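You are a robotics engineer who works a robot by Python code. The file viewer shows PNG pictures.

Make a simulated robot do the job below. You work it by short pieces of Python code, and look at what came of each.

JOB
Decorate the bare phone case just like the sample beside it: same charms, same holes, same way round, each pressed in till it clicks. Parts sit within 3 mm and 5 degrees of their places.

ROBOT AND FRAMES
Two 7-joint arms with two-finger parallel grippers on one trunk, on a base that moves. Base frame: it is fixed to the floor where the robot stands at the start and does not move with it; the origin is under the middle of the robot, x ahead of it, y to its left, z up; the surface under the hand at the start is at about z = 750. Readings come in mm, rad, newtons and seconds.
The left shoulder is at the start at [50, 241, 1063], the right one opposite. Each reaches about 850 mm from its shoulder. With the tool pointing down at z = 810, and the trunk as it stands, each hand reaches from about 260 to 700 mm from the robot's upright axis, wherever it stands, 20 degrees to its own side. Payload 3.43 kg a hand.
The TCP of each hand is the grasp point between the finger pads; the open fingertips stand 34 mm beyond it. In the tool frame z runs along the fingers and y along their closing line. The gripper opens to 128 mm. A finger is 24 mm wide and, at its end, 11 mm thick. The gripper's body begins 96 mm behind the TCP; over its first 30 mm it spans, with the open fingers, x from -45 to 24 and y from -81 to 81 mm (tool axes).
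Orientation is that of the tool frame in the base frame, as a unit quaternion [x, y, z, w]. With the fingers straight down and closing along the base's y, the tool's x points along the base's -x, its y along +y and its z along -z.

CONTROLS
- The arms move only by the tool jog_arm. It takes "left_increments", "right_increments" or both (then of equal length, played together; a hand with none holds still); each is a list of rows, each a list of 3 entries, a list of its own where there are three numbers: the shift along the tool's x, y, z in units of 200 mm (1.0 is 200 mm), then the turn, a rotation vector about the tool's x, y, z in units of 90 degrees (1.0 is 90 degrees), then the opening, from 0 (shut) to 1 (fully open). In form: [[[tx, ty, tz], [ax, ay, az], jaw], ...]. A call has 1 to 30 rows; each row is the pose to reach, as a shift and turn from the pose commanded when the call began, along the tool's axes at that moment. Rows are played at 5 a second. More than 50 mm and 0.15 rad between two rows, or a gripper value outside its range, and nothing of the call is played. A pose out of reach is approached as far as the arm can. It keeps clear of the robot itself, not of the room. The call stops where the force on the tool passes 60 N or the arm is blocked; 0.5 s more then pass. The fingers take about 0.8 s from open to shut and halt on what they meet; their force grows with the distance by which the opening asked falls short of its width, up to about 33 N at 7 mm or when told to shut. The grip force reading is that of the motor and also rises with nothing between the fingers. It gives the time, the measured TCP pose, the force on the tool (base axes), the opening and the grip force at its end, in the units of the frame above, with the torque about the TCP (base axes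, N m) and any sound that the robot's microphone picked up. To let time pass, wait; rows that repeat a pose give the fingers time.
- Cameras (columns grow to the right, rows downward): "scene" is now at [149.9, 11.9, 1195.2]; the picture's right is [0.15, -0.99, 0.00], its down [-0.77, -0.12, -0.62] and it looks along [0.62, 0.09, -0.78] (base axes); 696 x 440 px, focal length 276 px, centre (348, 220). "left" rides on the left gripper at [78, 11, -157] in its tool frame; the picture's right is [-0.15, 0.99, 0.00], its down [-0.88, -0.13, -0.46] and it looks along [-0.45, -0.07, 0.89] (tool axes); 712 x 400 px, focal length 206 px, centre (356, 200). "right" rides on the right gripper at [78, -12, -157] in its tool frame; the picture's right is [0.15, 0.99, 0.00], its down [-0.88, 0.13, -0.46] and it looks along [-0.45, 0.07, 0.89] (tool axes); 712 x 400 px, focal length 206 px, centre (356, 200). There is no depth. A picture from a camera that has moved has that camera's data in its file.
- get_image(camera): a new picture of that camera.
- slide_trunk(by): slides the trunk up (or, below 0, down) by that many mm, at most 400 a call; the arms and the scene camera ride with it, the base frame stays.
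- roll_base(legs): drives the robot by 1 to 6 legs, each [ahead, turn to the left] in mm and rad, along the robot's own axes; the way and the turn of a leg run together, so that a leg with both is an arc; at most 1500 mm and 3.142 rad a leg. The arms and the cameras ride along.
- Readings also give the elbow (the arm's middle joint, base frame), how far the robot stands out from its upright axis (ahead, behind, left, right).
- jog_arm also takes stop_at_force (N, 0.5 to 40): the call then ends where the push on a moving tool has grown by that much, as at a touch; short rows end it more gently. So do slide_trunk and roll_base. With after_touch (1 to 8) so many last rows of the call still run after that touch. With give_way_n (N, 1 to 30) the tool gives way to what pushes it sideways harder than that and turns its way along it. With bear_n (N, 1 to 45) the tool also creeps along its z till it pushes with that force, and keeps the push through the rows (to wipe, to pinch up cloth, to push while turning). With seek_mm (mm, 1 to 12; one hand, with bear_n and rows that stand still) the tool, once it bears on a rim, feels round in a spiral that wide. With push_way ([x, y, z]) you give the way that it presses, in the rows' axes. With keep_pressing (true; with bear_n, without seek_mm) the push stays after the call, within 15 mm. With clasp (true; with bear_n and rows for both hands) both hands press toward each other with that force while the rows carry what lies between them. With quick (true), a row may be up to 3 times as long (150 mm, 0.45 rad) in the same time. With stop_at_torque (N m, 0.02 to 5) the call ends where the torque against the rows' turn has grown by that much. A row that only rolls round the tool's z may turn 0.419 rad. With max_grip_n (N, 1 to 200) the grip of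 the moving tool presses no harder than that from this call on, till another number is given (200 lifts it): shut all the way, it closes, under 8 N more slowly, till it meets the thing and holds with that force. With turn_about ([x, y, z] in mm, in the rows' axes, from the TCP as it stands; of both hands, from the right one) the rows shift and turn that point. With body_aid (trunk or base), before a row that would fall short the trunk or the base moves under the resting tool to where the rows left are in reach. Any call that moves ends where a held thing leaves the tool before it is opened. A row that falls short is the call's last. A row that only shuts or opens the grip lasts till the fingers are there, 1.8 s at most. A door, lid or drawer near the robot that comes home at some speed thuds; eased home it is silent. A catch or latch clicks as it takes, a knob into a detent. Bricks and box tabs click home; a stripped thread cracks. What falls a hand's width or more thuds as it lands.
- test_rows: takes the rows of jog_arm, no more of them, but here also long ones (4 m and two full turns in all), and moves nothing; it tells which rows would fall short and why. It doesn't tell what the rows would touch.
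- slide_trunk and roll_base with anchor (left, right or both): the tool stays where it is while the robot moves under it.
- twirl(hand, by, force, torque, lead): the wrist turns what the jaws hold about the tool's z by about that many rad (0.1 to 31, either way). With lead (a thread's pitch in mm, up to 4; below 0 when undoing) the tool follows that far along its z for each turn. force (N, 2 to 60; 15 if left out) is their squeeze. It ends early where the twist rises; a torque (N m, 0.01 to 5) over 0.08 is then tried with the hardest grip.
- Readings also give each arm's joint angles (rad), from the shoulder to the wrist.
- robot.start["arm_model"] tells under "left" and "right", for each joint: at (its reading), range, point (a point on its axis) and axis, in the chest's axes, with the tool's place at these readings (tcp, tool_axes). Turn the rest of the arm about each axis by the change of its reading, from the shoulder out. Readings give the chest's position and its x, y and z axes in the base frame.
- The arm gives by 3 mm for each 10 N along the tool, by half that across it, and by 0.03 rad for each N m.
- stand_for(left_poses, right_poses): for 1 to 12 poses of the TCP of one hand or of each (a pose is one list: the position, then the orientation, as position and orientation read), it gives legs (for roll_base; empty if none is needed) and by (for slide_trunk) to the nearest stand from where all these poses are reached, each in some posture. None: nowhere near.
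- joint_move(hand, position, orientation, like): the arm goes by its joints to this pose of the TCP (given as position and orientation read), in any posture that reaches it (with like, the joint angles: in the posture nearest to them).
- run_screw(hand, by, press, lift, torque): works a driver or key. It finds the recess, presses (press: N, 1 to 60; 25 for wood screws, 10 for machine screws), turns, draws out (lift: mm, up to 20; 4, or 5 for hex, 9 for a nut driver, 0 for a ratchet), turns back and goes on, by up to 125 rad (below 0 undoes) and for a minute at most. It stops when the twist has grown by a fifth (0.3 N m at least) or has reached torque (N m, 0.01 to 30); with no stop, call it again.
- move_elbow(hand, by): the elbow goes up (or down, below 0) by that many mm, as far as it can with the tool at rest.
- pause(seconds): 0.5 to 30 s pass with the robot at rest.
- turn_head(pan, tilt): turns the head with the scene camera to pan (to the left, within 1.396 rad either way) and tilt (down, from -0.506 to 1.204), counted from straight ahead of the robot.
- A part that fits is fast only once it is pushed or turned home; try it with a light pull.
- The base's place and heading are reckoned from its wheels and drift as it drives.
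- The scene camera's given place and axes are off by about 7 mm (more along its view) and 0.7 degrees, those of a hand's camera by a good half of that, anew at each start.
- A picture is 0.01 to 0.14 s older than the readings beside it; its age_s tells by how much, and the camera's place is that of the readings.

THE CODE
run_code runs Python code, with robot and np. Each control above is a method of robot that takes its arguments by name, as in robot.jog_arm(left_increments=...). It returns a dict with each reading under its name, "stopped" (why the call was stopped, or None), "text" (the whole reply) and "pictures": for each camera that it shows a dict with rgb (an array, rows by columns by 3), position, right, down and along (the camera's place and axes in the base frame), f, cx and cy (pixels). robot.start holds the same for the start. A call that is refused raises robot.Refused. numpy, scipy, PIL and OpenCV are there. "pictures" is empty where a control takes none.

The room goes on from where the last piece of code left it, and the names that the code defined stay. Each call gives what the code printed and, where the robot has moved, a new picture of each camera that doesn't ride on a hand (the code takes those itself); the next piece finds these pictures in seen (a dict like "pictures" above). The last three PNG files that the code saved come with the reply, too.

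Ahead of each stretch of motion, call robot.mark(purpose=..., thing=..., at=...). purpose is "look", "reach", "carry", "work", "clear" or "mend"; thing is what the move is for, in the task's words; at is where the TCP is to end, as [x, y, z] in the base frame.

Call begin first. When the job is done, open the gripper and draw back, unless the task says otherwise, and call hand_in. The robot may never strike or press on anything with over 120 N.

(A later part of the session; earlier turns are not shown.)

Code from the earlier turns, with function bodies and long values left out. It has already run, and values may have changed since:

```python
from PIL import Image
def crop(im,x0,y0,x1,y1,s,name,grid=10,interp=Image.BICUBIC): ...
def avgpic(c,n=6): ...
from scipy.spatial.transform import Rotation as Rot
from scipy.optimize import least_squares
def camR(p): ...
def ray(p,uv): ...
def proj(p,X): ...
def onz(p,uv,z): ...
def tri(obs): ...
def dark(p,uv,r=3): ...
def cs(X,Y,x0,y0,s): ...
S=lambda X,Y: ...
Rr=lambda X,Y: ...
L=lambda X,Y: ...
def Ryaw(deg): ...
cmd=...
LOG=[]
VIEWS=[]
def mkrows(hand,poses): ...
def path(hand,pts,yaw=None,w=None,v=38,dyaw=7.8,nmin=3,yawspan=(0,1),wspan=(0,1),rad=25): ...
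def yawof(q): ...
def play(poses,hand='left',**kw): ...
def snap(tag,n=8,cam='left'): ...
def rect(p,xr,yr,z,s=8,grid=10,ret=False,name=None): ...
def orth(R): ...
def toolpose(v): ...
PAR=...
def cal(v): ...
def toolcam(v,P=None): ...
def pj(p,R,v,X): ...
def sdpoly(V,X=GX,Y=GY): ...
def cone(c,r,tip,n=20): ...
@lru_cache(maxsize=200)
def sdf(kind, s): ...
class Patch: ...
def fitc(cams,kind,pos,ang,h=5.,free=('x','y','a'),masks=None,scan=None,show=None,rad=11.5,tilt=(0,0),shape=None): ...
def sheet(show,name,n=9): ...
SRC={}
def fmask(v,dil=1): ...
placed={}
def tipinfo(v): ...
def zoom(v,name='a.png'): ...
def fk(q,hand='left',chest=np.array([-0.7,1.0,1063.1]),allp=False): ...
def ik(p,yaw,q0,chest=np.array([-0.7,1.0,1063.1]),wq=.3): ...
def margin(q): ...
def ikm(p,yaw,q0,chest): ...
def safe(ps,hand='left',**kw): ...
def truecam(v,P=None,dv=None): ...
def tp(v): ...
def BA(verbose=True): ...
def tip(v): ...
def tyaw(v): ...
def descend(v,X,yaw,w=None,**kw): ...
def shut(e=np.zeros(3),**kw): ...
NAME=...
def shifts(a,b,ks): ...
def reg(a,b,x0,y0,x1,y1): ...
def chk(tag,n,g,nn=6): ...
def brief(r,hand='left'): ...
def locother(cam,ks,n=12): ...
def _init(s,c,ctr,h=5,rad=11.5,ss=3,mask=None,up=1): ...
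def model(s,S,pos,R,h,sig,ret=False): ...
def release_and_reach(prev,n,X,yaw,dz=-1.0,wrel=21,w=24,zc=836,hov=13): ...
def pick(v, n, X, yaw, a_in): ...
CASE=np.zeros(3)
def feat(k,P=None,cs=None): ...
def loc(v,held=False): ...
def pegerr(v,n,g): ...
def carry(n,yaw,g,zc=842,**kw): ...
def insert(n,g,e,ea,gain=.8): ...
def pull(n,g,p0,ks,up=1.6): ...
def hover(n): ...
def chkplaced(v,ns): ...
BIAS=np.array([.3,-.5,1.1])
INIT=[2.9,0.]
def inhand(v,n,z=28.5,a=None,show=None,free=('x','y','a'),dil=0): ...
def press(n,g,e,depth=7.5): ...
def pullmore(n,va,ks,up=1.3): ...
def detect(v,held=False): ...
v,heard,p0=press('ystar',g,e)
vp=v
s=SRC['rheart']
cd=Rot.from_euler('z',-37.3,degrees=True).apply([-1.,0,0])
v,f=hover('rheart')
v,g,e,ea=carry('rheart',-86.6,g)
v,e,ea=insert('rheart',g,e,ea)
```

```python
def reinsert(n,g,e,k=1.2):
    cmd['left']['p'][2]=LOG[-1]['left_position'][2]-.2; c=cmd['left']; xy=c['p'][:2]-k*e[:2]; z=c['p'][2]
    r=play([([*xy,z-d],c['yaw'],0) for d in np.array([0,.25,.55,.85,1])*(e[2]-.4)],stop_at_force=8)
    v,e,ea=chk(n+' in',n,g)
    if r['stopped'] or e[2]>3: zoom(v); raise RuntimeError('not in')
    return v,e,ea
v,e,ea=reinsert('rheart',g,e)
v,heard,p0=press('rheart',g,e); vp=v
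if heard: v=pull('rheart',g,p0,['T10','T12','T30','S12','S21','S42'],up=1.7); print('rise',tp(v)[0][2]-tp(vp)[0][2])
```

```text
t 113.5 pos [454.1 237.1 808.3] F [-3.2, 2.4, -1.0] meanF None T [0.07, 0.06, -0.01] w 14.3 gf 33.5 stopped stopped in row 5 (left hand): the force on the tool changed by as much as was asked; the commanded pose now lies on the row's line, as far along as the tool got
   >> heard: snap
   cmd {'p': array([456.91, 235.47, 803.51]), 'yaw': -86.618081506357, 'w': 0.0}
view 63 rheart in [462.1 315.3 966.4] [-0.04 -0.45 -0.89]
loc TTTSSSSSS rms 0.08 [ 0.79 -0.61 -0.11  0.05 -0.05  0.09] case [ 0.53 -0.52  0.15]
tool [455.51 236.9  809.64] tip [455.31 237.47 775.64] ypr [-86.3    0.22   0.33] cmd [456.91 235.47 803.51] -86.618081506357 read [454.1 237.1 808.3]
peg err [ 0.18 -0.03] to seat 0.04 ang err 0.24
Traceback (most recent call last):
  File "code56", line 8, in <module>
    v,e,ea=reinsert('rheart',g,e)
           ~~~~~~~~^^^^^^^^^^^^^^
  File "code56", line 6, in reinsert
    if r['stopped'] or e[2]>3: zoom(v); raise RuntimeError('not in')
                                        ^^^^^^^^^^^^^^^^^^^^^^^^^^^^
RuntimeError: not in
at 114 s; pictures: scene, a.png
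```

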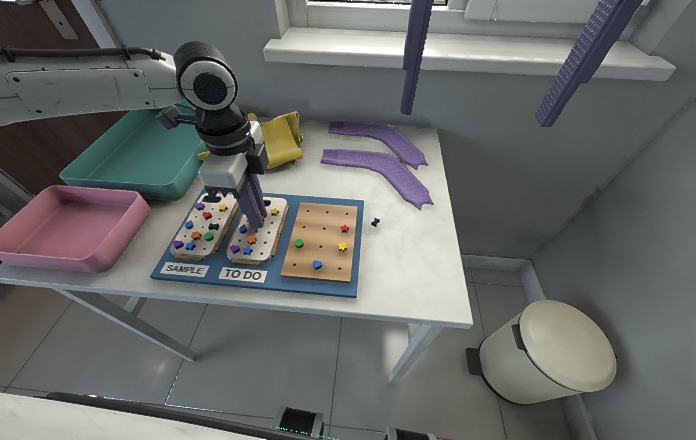

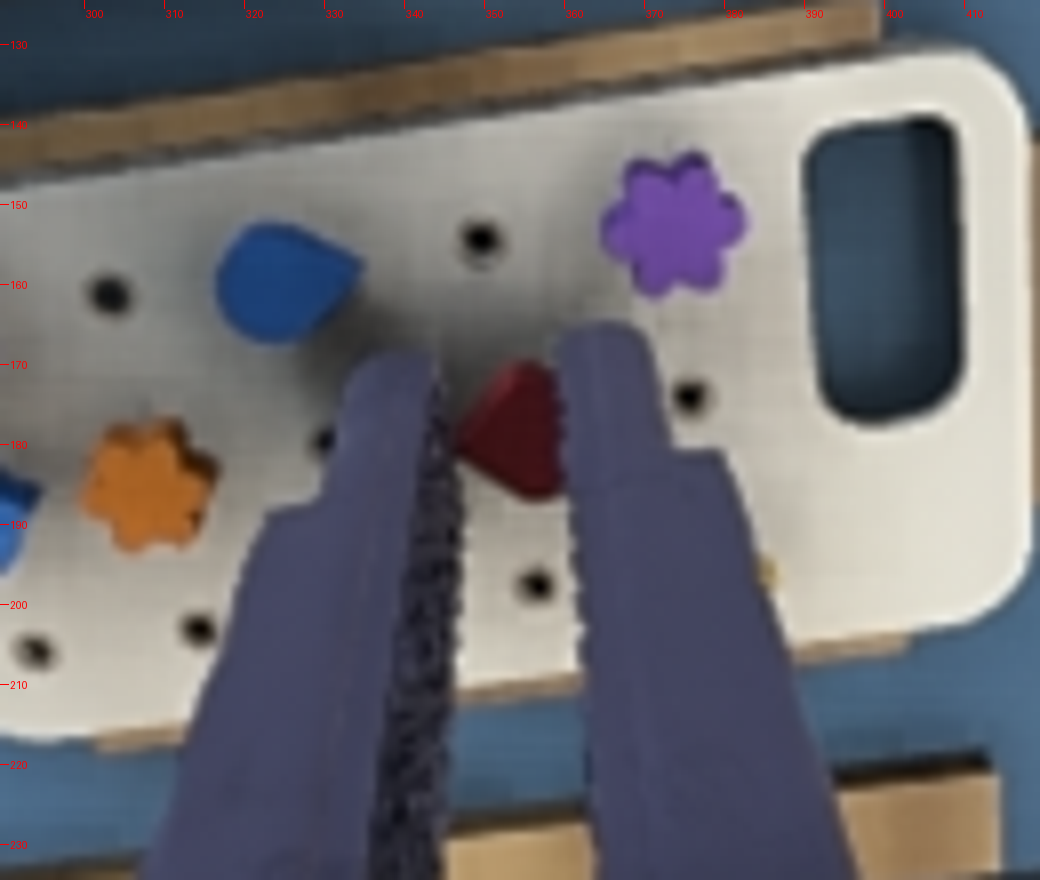

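```python
cmd['left']['p'][2]=808.4; c=cmd['left']; vp=VIEWS[-1]
robot.mark(purpose='work',thing=NAME['rheart'],at=[455.2,237,810.8])
r=play([([455.2,237.0,z],c['yaw'],0) for z in (808.3,809.1,809.7,809.7)])
def pulled(n,va,ks):
    cs=CASE.copy(); v=snap(n+' pull',8); loc(v,True); CASE[:]=cs
    for k in ks:
        u=dark(va,proj(cal(va),feat(k)),3); print(k,dark(v,u,3)-u,end='; ')
    print('rise',tp(v)[0][2]-tp(va)[0][2]); return v
v=pulled('rheart',vp,['T10','T12','T30','S12','S21','S42']); tipinfo(v)
```

```text
t 114.4 pos [456.  236.3 811.4] F [0.4, -0.1, -0.1] meanF None T [0.02, 0.0, -0.01] w 14.3 gf 33.2 stopped None
   cmd {'p': array([455.2, 237. , 809.7]), 'yaw': -86.618081506357, 'w': 0.0}
view 64 rheart pull [461.9 315.6 968.2] [-0.04 -0.45 -0.89]
loc TTTTSSSSSS rms 0.12 [ 0.04 -0.83 -1.79  0.59 -0.02  0.02] case [ 0.35 -0.54  0.18]
T10 [-0.14  0.08]; T12 [ 0.03 -0.01]; T30 [-0.29 -0.21]; S12 [0.07 0.09]; S21 [0.21 0.15]; S42 [0.42 0.04]; rise 0.25311390161789404
tool [455.34 236.63 809.89] tip [455.27 237.45 775.9 ] ypr [-86.3    0.     0.76] cmd [455.2 237.  809.7] -86.618081506357 read [456.  236.3 811.4]
at 114 s; pictures: scene
```

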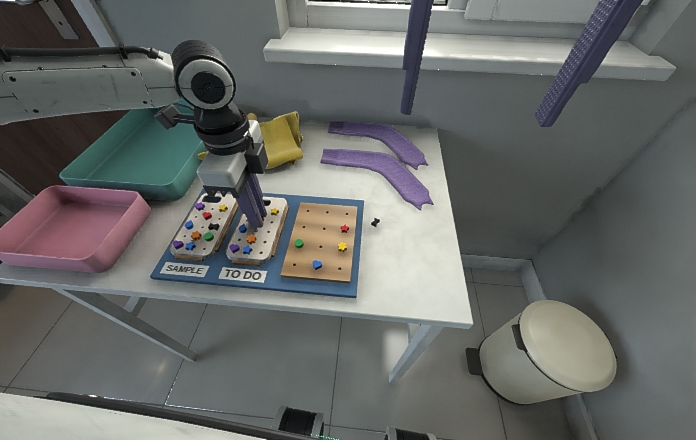

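```python
def zonly(v,grp):
    ks=[k for k in v['obs'] if k[0] in grp]; U=np.array([v['obs'][k] for k in ks]); X=np.array([feat(k) for k in ks])
    s=least_squares(lambda d:np.r_[((pj(*truecam(v,PAR,d),v,X)-U)/.1).ravel(),d/np.array([3,3,3,.05,.05,.3])],np.zeros(6)); return toolpose(v)[0][2]+s.x[2]
def lifted(va,v): 
    a,b=zonly(v,'SB')-zonly(va,'SB'),zonly(v,'T')-zonly(va,'T'); print('hand rose against the table',round(a,2),'against the case',round(b,2)); return a,b
a,b=lifted(vp,v)
assert a-b>.7
placed['rheart']=True
s=SRC['green']; s.update(z=774.1); GZ=31.5; INIT[:]=[.4,0]
cd=Rot.from_euler('z',-86.6,degrees=True).apply([-.5,0,0])
r=release_and_reach('rheart','green',np.array([s['x'],s['y'],s['z']])+cd,-86.6,dz=-min(a,1.6))
v,f=hover('green')
v,g=pick(v,'green',np.array([f['x'],f['y'],f['z']])+cd,tyaw(v),0)
```

```text
hand rose against the table 1.56 against the case -0.85
t 115.3 pos [454.3 236.5 809.8] F [-0.7, -0.5, -0.2] meanF None T [0.0, 0.03, 0.0] w 21.2 gf 0.1 stopped None
   cmd {'p': array([455.2 , 237.  , 808.14]), 'yaw': -86.618081506357, 'w': 21.0}
t 117.2 pos [416.1 146.3 818.9] F [-0.3, -0.3, -0.1] meanF None T [0.03, -0.01, 0.02] w 24.0 gf 0.1 stopped None
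   cmd {'p': array([417.35, 148.09, 817.5 ]), 'yaw': -86.6, 'w': 24.0}
view 65 green hover [425.8 225.1 974.6] [-0.04 -0.45 -0.89]
loc TTTTTTTTBBBBB rms 0.05 [-0.81  0.49  1.04 -0.02 -0.04  0.06] case [ 0.25 -0.25 -0.16]
tool [417.62 147.54 819.12] tip [417.53 148.01 785.12] ypr [-86.69   0.05   0.15] cmd [417.35 148.09 817.5 ] -86.6 read [416.1 146.3 818.9]
{'x': 417.6, 'y': 147.39, 'z': 774.1, 'a': 41.09, 'h': 7.5, 'tx': 0.0, 'ty': 0.0, 'sig': 0.0, 's0': 7.78, 'rms': 2.0}
delta [  0.04  -0.12 -13.52] 0.0
t 118.5 pos [417.5 148.1 804.7] F [-0.1, -0.6, 0.4] meanF None T [0.04, -0.01, -0.03] w 24.0 gf 0.0 stopped None
   cmd {'p': array([417.38, 148.01, 803.98]), 'yaw': -86.6, 'w': 24.0}
view 66 green down [425.  226.4 962. ] [-0.04 -0.45 -0.89]
loc TTTTTTTTBBBB rms 0.06 [ 0.15  0.07 -0.05  0.05  0.02 -0.  ] case [ 0.27 -0.23 -0.1 ]
err at grip [ 0.41  0.69 -0.05]
t 119.3 pos [417.4 148.1 804.6] F [0.2, 0.4, -0.2] meanF [0.2, 0.32, -0.1] T [0.01, 0.02, -0.04] w 15.1 gf 33.2 stopped None
   cmd {'p': array([417.38, 148.01, 803.98]), 'yaw': -86.6, 'w': 0.0}
view 67 green grip [424.9 226.4 962. ] [-0.04 -0.45 -0.89]
loc TTTTTTTTBBBB rms 0.05 [ 0.16  0.07 -0.12  0.04  0.03  0.  ] case [ 0.24 -0.24 -0.1 ]
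tool [417.99 148.13 805.48] tip [417.91 148.57 771.48] ypr [-86.71   0.03   0.11] cmd [417.38 148.01 803.98] -86.6 read [417.4 148.1 804.6]
{'x': 1.1, 'y': -0.07, 'z': -31.38, 'a': 1.66, 'h': 7.3, 'tx': 0.0, 'ty': 0.0, 'sig': 0.0, 's0': 7.78, 'rms': 2.21}
at 119 s; pictures: scene, c.png, a.png, b.png
```

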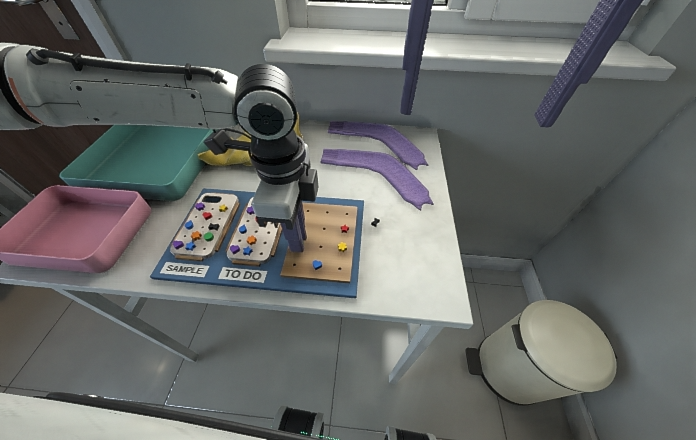

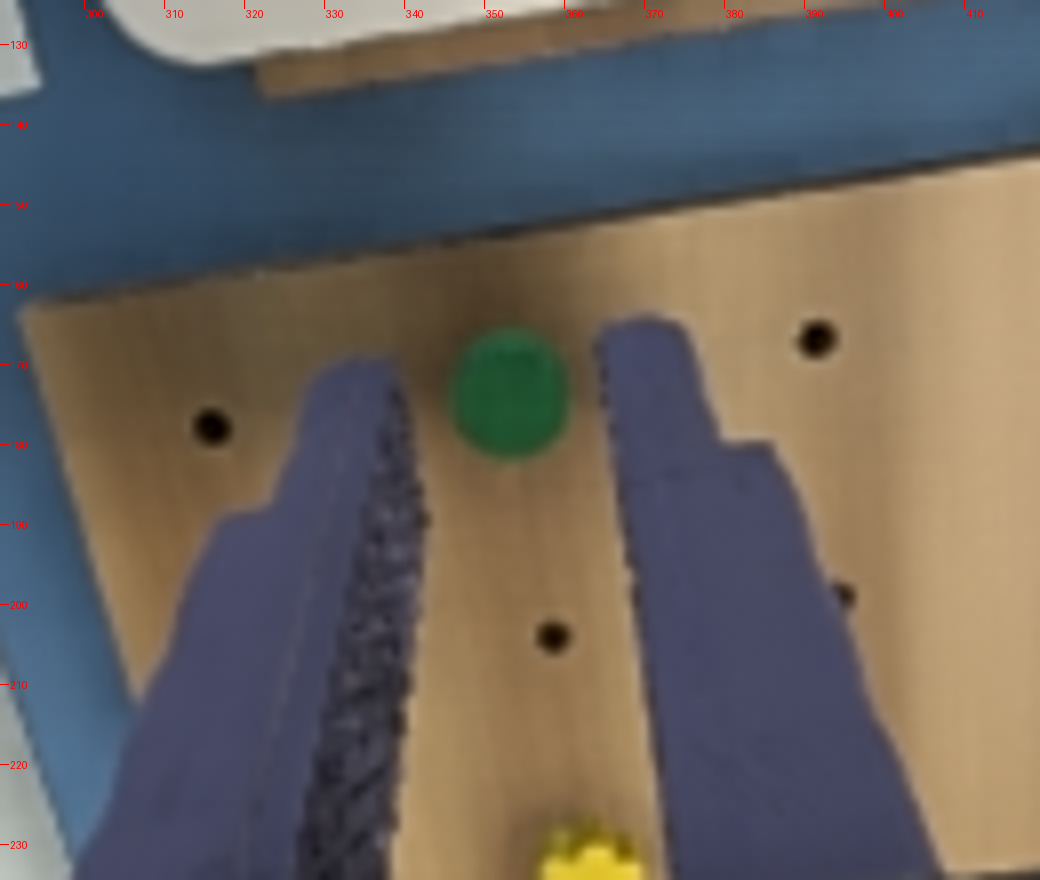

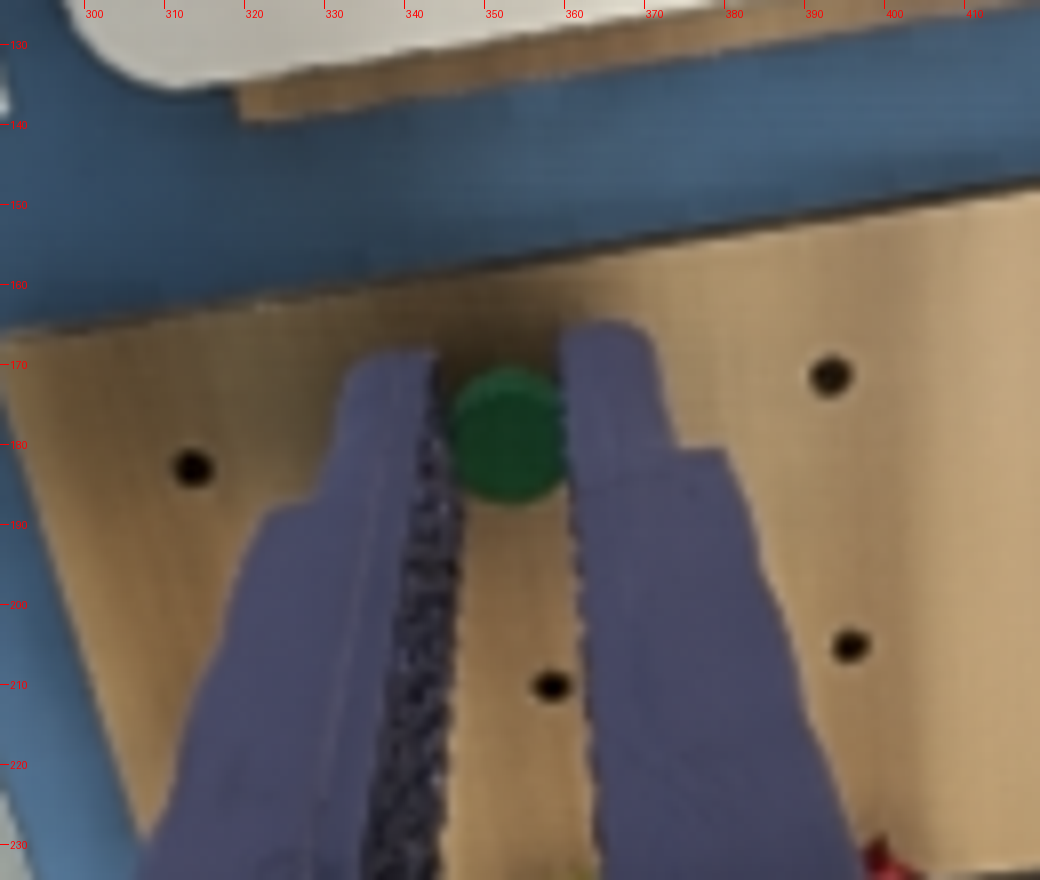

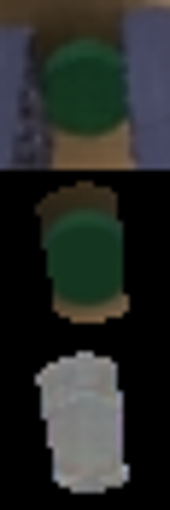

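```python
v,g,e,ea=carry('green',-86.6,g,zc=838); zoom(v,'c.png'); chkplaced(v,['rheart','pflow','drop','pheart'])
assert np.abs(e[:2]).max()<2.5 and g['rms']<14
g['x']=(g['x']+1.1)/2; e,ea=pegerr(v,'green',g)
v,e,ea=insert('green',g,e,0,gain=.65)
v,heard,p0=press('green',g,e,depth=6); vp=v
if heard: v=pull('green',g,p0,['T21','T30','T10','S12','S21','S42'],up=1.7); a,b=lifted(vp,v)
```

```text
t 120.9 pos [410.  211.3 818.5] F [0.3, 0.3, -1.0] meanF None T [-0.05, 0.01, -0.01] w 15.1 gf 32.5 stopped None
   cmd {'p': array([409.18, 211.13, 817.91]), 'yaw': -86.6, 'w': 0.0}
view 68 green over [416.7 288.7 974.5] [-0.04 -0.45 -0.89]
loc TTTTTSSSB rms 0.05 [ 0.35  0.22  0.3  -0.02 -0.03  0.02] case [ 0.24 -0.23 -0.11]
tool [409.81 210.98 818.21] tip [409.76 211.47 784.21] ypr [-86.76  -0.01   0.2 ] cmd [409.18 211.13 817.91] -86.6 read [410.  211.3 818.5]
{'x': 1.16, 'y': -0.37, 'z': -31.38, 'a': -3.31, 'h': 7.3, 'tx': 0.0, 'ty': 0.0, 'sig': 0.0, 's0': 7.78, 'rms': 4.41}
peg err [0.04 0.39] to seat 9.2 ang err -0.5
rheart off [ 0.1  -0.17] ang 0.15 rms 3.62
pflow off [ 0.15 -0.13] ang -0.67 rms 3.9
drop off [ 0.05 -0.05] ang 0.75 rms 3.82
pheart off [-0.19 -0.07] ang 0.6 rms 3.13
peg err [0.04 0.42] to seat 9.2 ang err -0.5
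t 122.4 pos [407.5 211.  810.6] F [0.4, 0.1, -0.9] meanF None T [-0.02, -0.02, -0.01] w 15.1 gf 33.9 stopped None
   cmd {'p': array([409.16, 210.86, 809.1 ]), 'yaw': -86.6, 'w': 0.0}
view 69 green in [417.4 288.5 967.5] [-0.04 -0.45 -0.89]
loc TTTTTSSSB rms 0.06 [-1.42  0.68 -0.24  0.04  0.01 -0.06] case [ 0.35 -0.27 -0.11]
tool [409.15 210.85 810.84] tip [409.12 211.29 776.84] ypr [-86.7   -0.05   0.12] cmd [409.16 210.86 809.1 ] -86.6 read [407.5 211.  810.6]
peg err [-0.71  0.27] to seat 1.83 ang err -0.44
t 123.7 pos [408.7 210.9 808.3] F [-2.4, 1.7, 13.6] meanF None T [0.07, 0.12, 0.01] w 15.1 gf 33.1 stopped None
   >> heard: snap
   cmd {'p': array([409.14, 210.76, 801.27]), 'yaw': -86.6, 'w': 0.0}
view 70 green press [416.3 288.8 965.4] [-0.04 -0.45 -0.89]
loc TTTTTSSSB rms 0.06 [ 0.07 -0.55  0.23 -0.03 -0.01  0.01] case [ 0.37 -0.27 -0.08]
tool [409.4  210.5  808.93] tip [409.37 211.03 774.93] ypr [-86.71  -0.05   0.25] cmd [409.14 210.76 801.27] -86.6 read [408.7 210.9 808.3]
peg err [-0.49  0.03] to seat -0.08 ang err -0.47
SNAP True
t 124.8 pos [408.4 211.2 809.7] F [-0.4, 0.3, -0.3] meanF None T [-0.02, 0.0, 0.0] w 15.1 gf 32.6 stopped None
   cmd {'p': array([409.44, 210.76, 808.97]), 'yaw': -86.6, 'w': 0.0}
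view 71 green pull [417.  288.1 966.9] [-0.04 -0.45 -0.89]
loc TTTTTSSSB rms 0.09 [-0.41  0.82 -0.62  0.02 -0.02  0.07] case [ 0.36 -0.46 -0.01]
T21 [0.05 0.01]; T30 [-0.02  0.02]; T10 [-0.09  0.02]; S12 [-0.01  0.15]; S21 [0.18 0.37]; S42 [ 0.24 -0.05]; 
hand rose against the table 1.11 against the case 0.3
at 125 s; pictures: scene, b.png, c.png, a.png
```

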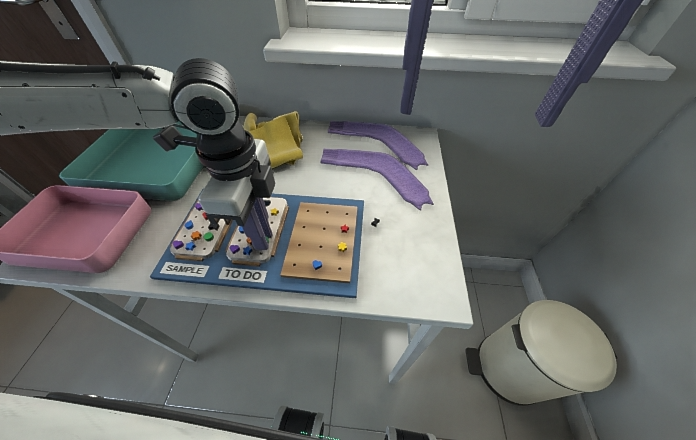

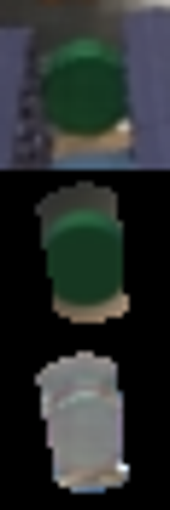

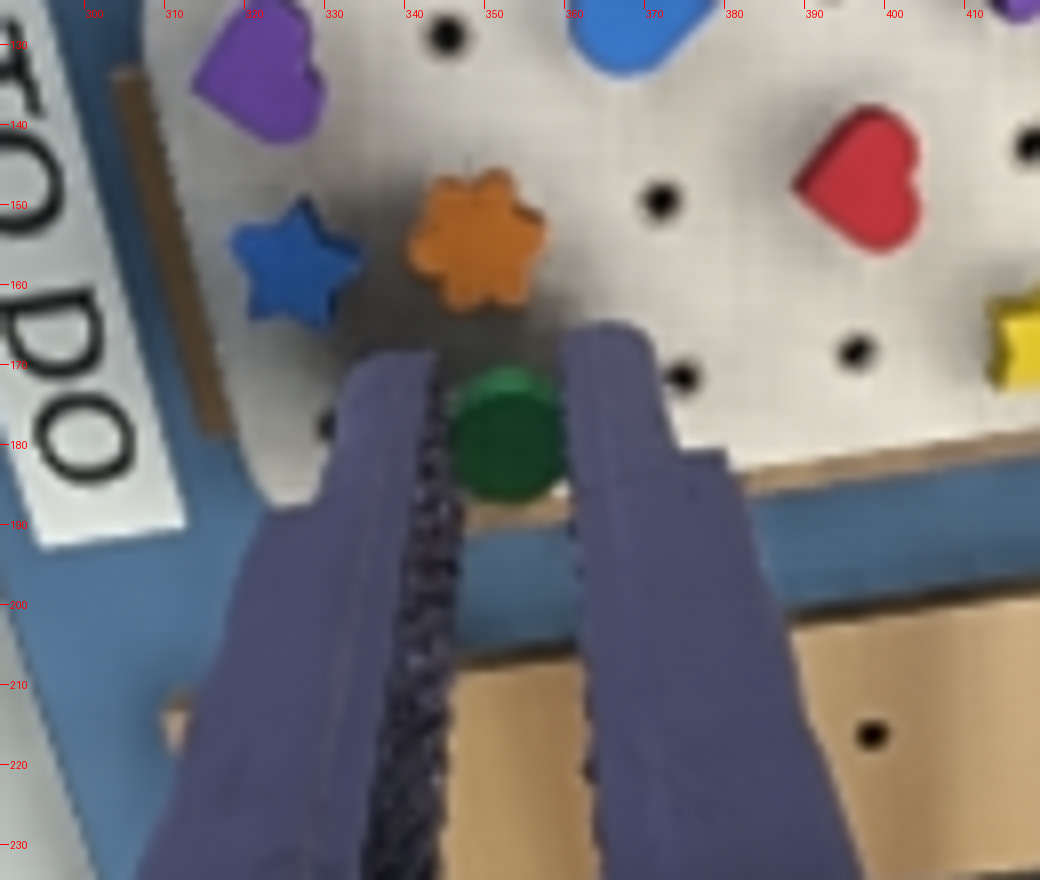

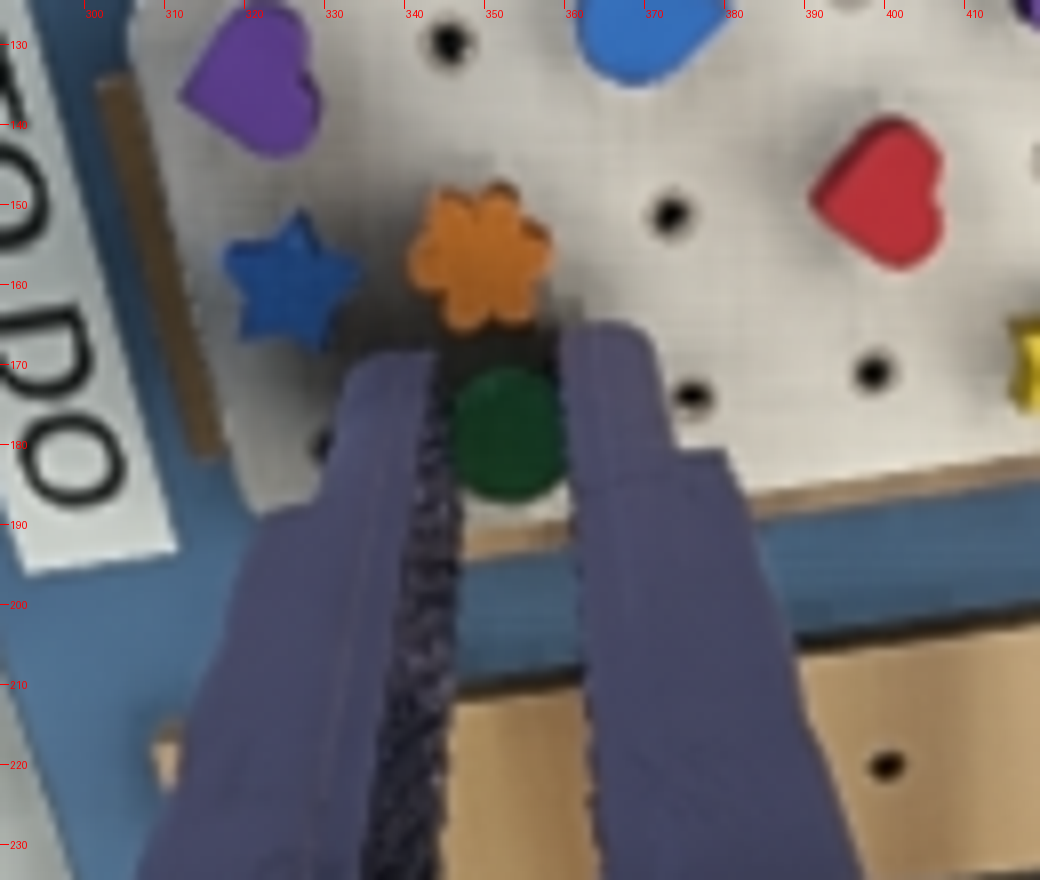

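```python
placed['green']=True
s=SRC['bow']; GZ=31.5; INIT[:]=[.6,0]
SRC['bow']=s=dict(fitc([cal(VIEWS[i]) for i in (1,3,22,24)],'bow',[s['x'],s['y'],762.1],s['a'],h=7.5)); print(s)
cd=Rot.from_euler('z',s['a'],degrees=True).apply([-.7,0,0]); X=np.array([s['x'],s['y'],s['z']])+cd
c=cmd['left']; p=c['p']+[0,0,-1.1]
robot.mark(purpose='clear',thing=NAME['green'],at=[float(x) for x in p])
play([(p,c['yaw'],0),(p,c['yaw'],21)])
G_=X+[0,0,GZ+13]-BIAS
pl=path('left',[[p[0],p[1],836],[G_[0],G_[1],830],G_],yaw=s['a'],w=24,v=26,yawspan=(.2,.88),wspan=(.25,.5),rad=16)
pr=path('right',[cmd['right']['p']+[0,-100,0]],nmin=len(pl)-5); pr+= [pr[-1]]*(len(pl)-len(pr))
kw=dict(left_increments=mkrows('left',pl),right_increments=mkrows('right',pr))
t=robot.test_rows(**kw)['text']; print(len(pl),t); assert t.startswith('every row')
robot.mark(purpose='reach',thing=NAME['bow'],at=[float(X[0]),float(X[1]),float(X[2]+GZ)])
r=robot.jog_arm(**kw); LOG.append(r); brief(r); print(r['right_position'],r['right_elbow'])
cmd['left']=dict(p=pl[-1][0],yaw=float(pl[-1][1]),w=24.); cmd['right']['p']=pr[-1][0]
v,f=hover('bow')
```

```text
{'x': 499.84, 'y': 13.38, 'z': 762.1, 'a': -111.08, 'h': 7.5, 'tx': 0.0, 'ty': 0.0, 'sig': 0.0, 's0': 5.94, 's1': 7.77, 's2': 2.8, 'rms': 9.85}
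t 125.7 pos [408.5 211.3 809.9] F [-0.5, -0.2, -0.4] meanF None T [0.02, 0.01, 0.01] w 20.8 gf 0.0 stopped None
   cmd {'p': array([409.44, 210.76, 807.87]), 'yaw': -86.6, 'w': 21.0}
13 every row is in reach
t 128.8 pos [500.4  13.8 807.3] F [-0.1, -0.6, -0.5] meanF None T [0.01, -0.02, -0.02] w 23.7 gf 0.1 stopped None
   >> right joints allow a turn about the tool's z of: [5.585, -0.873]
[433.5, -170.3, 1073.3] [262.0, -401.0, 1223.6]
view 72 bow hover [539.7  82.3 963.8] [-0.23 -0.39 -0.89]
loc TBBBBBBBBB rms 0.08 [ 1.36 -0.96 -0.25 -0.04 -0.09  0.04] case [ 0.24 -0.1  -0.27]
tool [501.43  13.15 807.26] tip [501.42  13.59 773.26] ypr [-111.07    0.19    0.11] cmd [499.79  14.53 805.5 ] -111.08 read [500.4  13.8 807.3]
{'x': 499.68, 'y': 15.62, 'z': 762.1, 'a': -93.06, 'h': 7.5, 'tx': 0.0, 'ty': 0.0, 'sig': 0.0, 's0': 5.94, 's1': 7.77, 's2': 2.8, 'rms': 1.25}
Traceback (most recent call last):
  File "code60", line 17, in <module>
    v,f=hover('bow')
        ~~~~~^^^^^^^
  File "code40", line 8, in hover
    if np.hypot(f['x']-s['x'],f['y']-s['y'])>1.5 or (KIND[n]!='round' and abs(f['a']-s['a'])>4): raise RuntimeError('charm not as expected')
                                                                                                 ^^^^^^^^^^^^^^^^^^^^^^^^^^^^^^^^^^^^^^^^^^^
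RuntimeError: charm not as expected
at 129 s; pictures: scene, c.png
```

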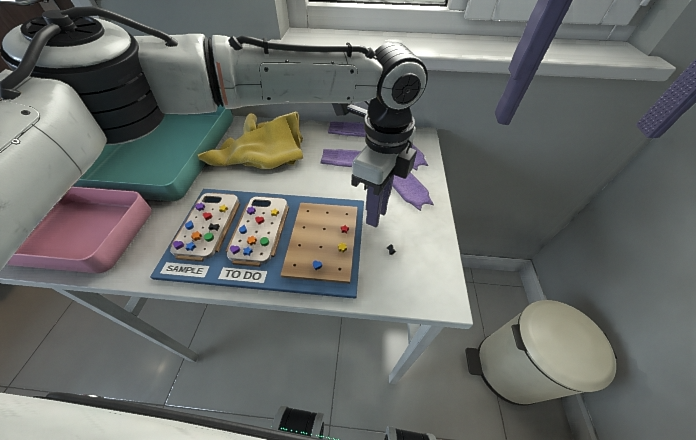

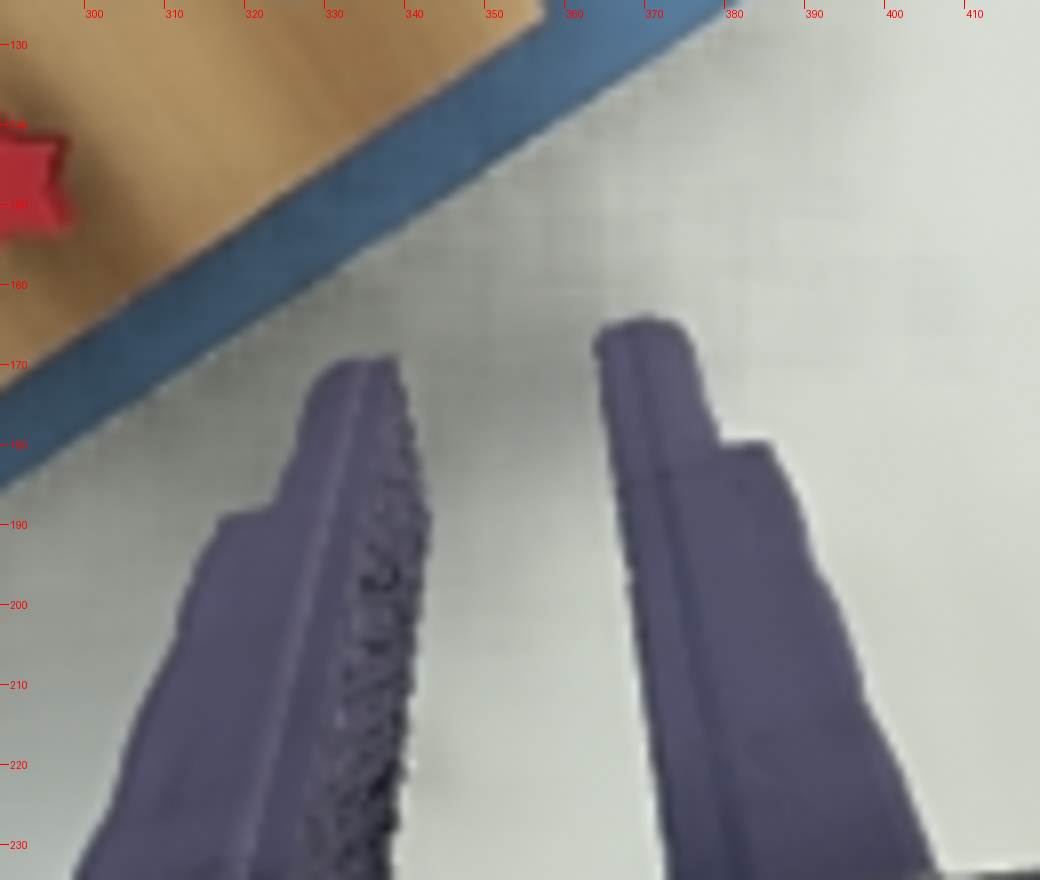

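```python
ks=['B00','B01','B10','B11','B20','B21','B30','B32','B02','T42','S42']
sc=locother('scene',ks); rc=locother('right',[k for k in ks if k not in('B00','B01','B10')])
X0=onz(cal(sc),(391,249),758); print(X0,proj(cal(v),X0),proj(cal(rc),X0))
show=[]; fb=fitc([cal(v),cal(sc),cal(rc)],'bow',X0+[0,0,4],0,h=7.5,free=('x','y','z','a','tx','ty'),scan=np.arange(-180,0,30),masks=[fmask(v,2),None,None],show=show); print(fb)
sheet(show,'b.png'); Image.fromarray(v['rgb']).resize((1424,800),Image.BICUBIC).save('a.png'); Image.fromarray(rc['rgb']).resize((1424,800),Image.BICUBIC).save('c.png')
```

```text
scene [-0.18  0.38  1.25 -0.09  0.04  0.07] 0.052275268432306225
right [ 0.71  0.37 -0.43 -0.02  0.27  0.07] 1.4615097494480176
[441.21 -22.97 758.  ] [386.84 308.81] [420.99 147.77]
{'x': 441.68, 'y': -22.85, 'z': 759.46, 'a': -61.68, 'h': 7.5, 'tx': 3.44, 'ty': -7.77, 'sig': 0.0, 's0': 5.94, 's1': 7.77, 's2': 2.8, 'rms': 12.31}
at 129 s; pictures: b.png, a.png, c.png
```

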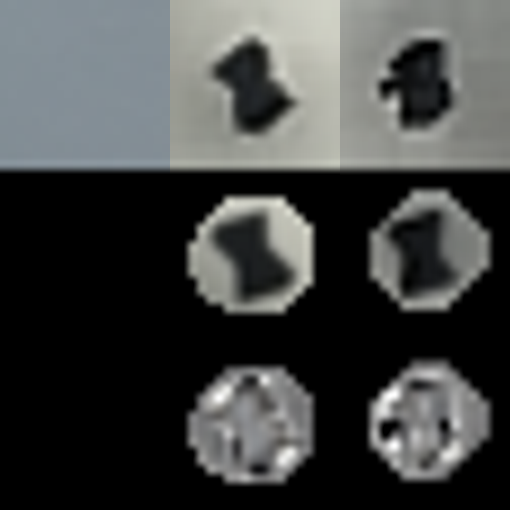

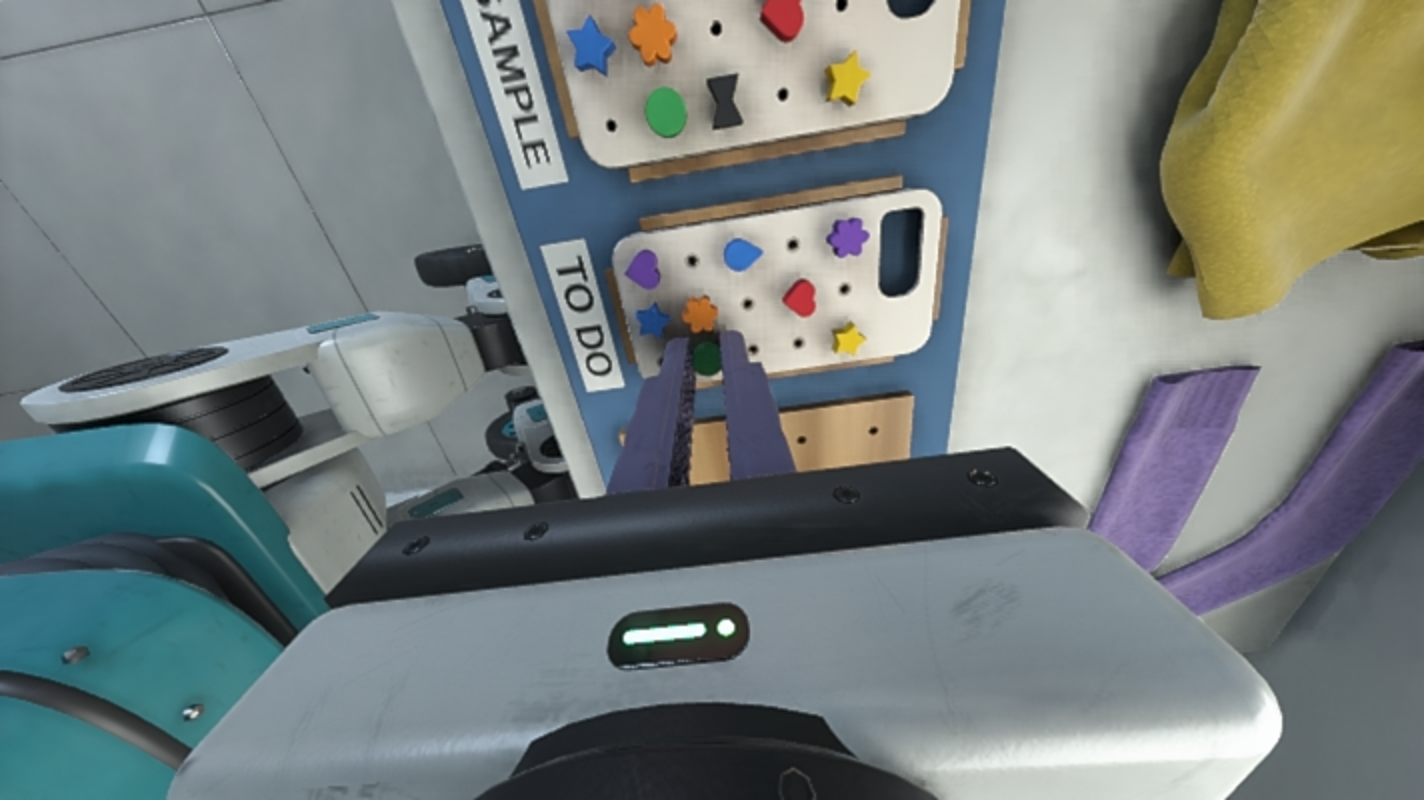

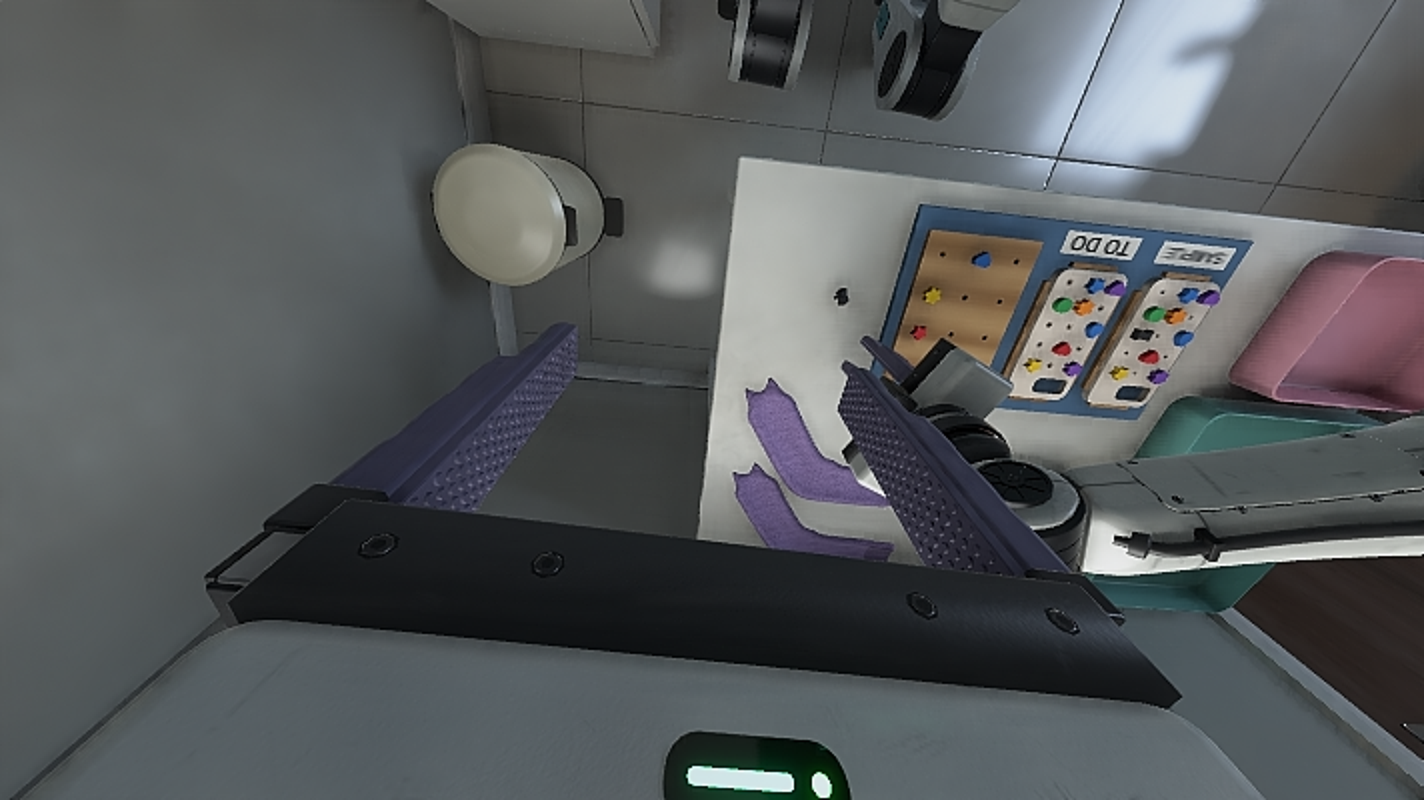

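```python
v=snap('bow moved',16); loc(v); print(LOG[-1]['text'])
rc=locother('right',['B20','B21','B30','B32','B11','T42','S42'],24)
print(proj(cal(v),X0))
Image.fromarray(v['rgb']).resize((1424,800),Image.BICUBIC).save('a.png')
def chips(pics,X,name,r=14,s=500):
    ims=[]
    for u in pics:
        uv=np.round(proj(cal(u),X)).astype(int); rr=r if u['cam']=='left' else 9
        ims.append(np.array(Image.fromarray((255*(np.clip(u['f32'][uv[1]-rr:uv[1]+rr+1,uv[0]-rr:uv[0]+rr+1],0,255)/255)**.6).astype(np.uint8)).resize((s,s),Image.BICUBIC)))
    Image.fromarray(np.hstack(ims)).save(name)
chips([v,sc,rc],X0,'b.png')
```

```text
view 73 bow moved [539.7  82.3 963.8] [-0.23 -0.39 -0.89]
loc TBBBBBBBBB rms 0.08 [ 1.37 -0.98 -0.27 -0.02 -0.08  0.04] case [ 0.22 -0.09 -0.29]
t: 128.8
left_position: [500.4, 13.8, 807.3]
left_orientation: [0.825, 0.565, -0.001, -0.002]
left_contact_force: [-0.1, -0.6, -0.5]
left_torque: [0.01, -0.02, -0.02]
left_gripper_width: 23.7
left_gripper_force: 0.1
left_joint angles: [1.639, 0.171, -1.735, 1.319, 1.677, -1.443, -0.805]
left_elbow: [358.1, 276.2, 1081.9]
right_position: [433.5, -170.3, 1073.3]
right_orientation: [0.001, 1.0, 0.0, 0.0]
right_contact_force: [0.6, 0.7, 0.3]
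right_torque: [0.01, -0.02, -0.02]
right_gripper_width: 128.3
right_gripper_force: 0.0
right_joint angles: [2.234, 0.607, -1.702, 1.56, -1.025, 1.824, -2.154]
right_elbow: [262.0, -401.0, 1223.6]
left joints allow a turn about the tool's z of: [2.094, -3.84]
right joints allow a turn about the tool's z of: [5.585, -0.873]
trunk travel left (down, up): [-233.0, 168.0]
robot x, y, heading: [-1.5, -1.5, 0.0]
stands out: [571.0, 280.0, 339.0, 467.0]
chest position: [0.6, -0.1, 1062.5]
chest axes: [[1.0, 0.0, 0.0], [0.0, 1.0, 0.0], [0.0, 0.0, 1.0]]
head pan, tilt: [0.148, 0.899]
right [-0.16  0.66 -0.07 -0.07  0.11  0.15] 0.08722641018258401
[325.18 220.93]
at 129 s; pictures: a.png, b.png
```

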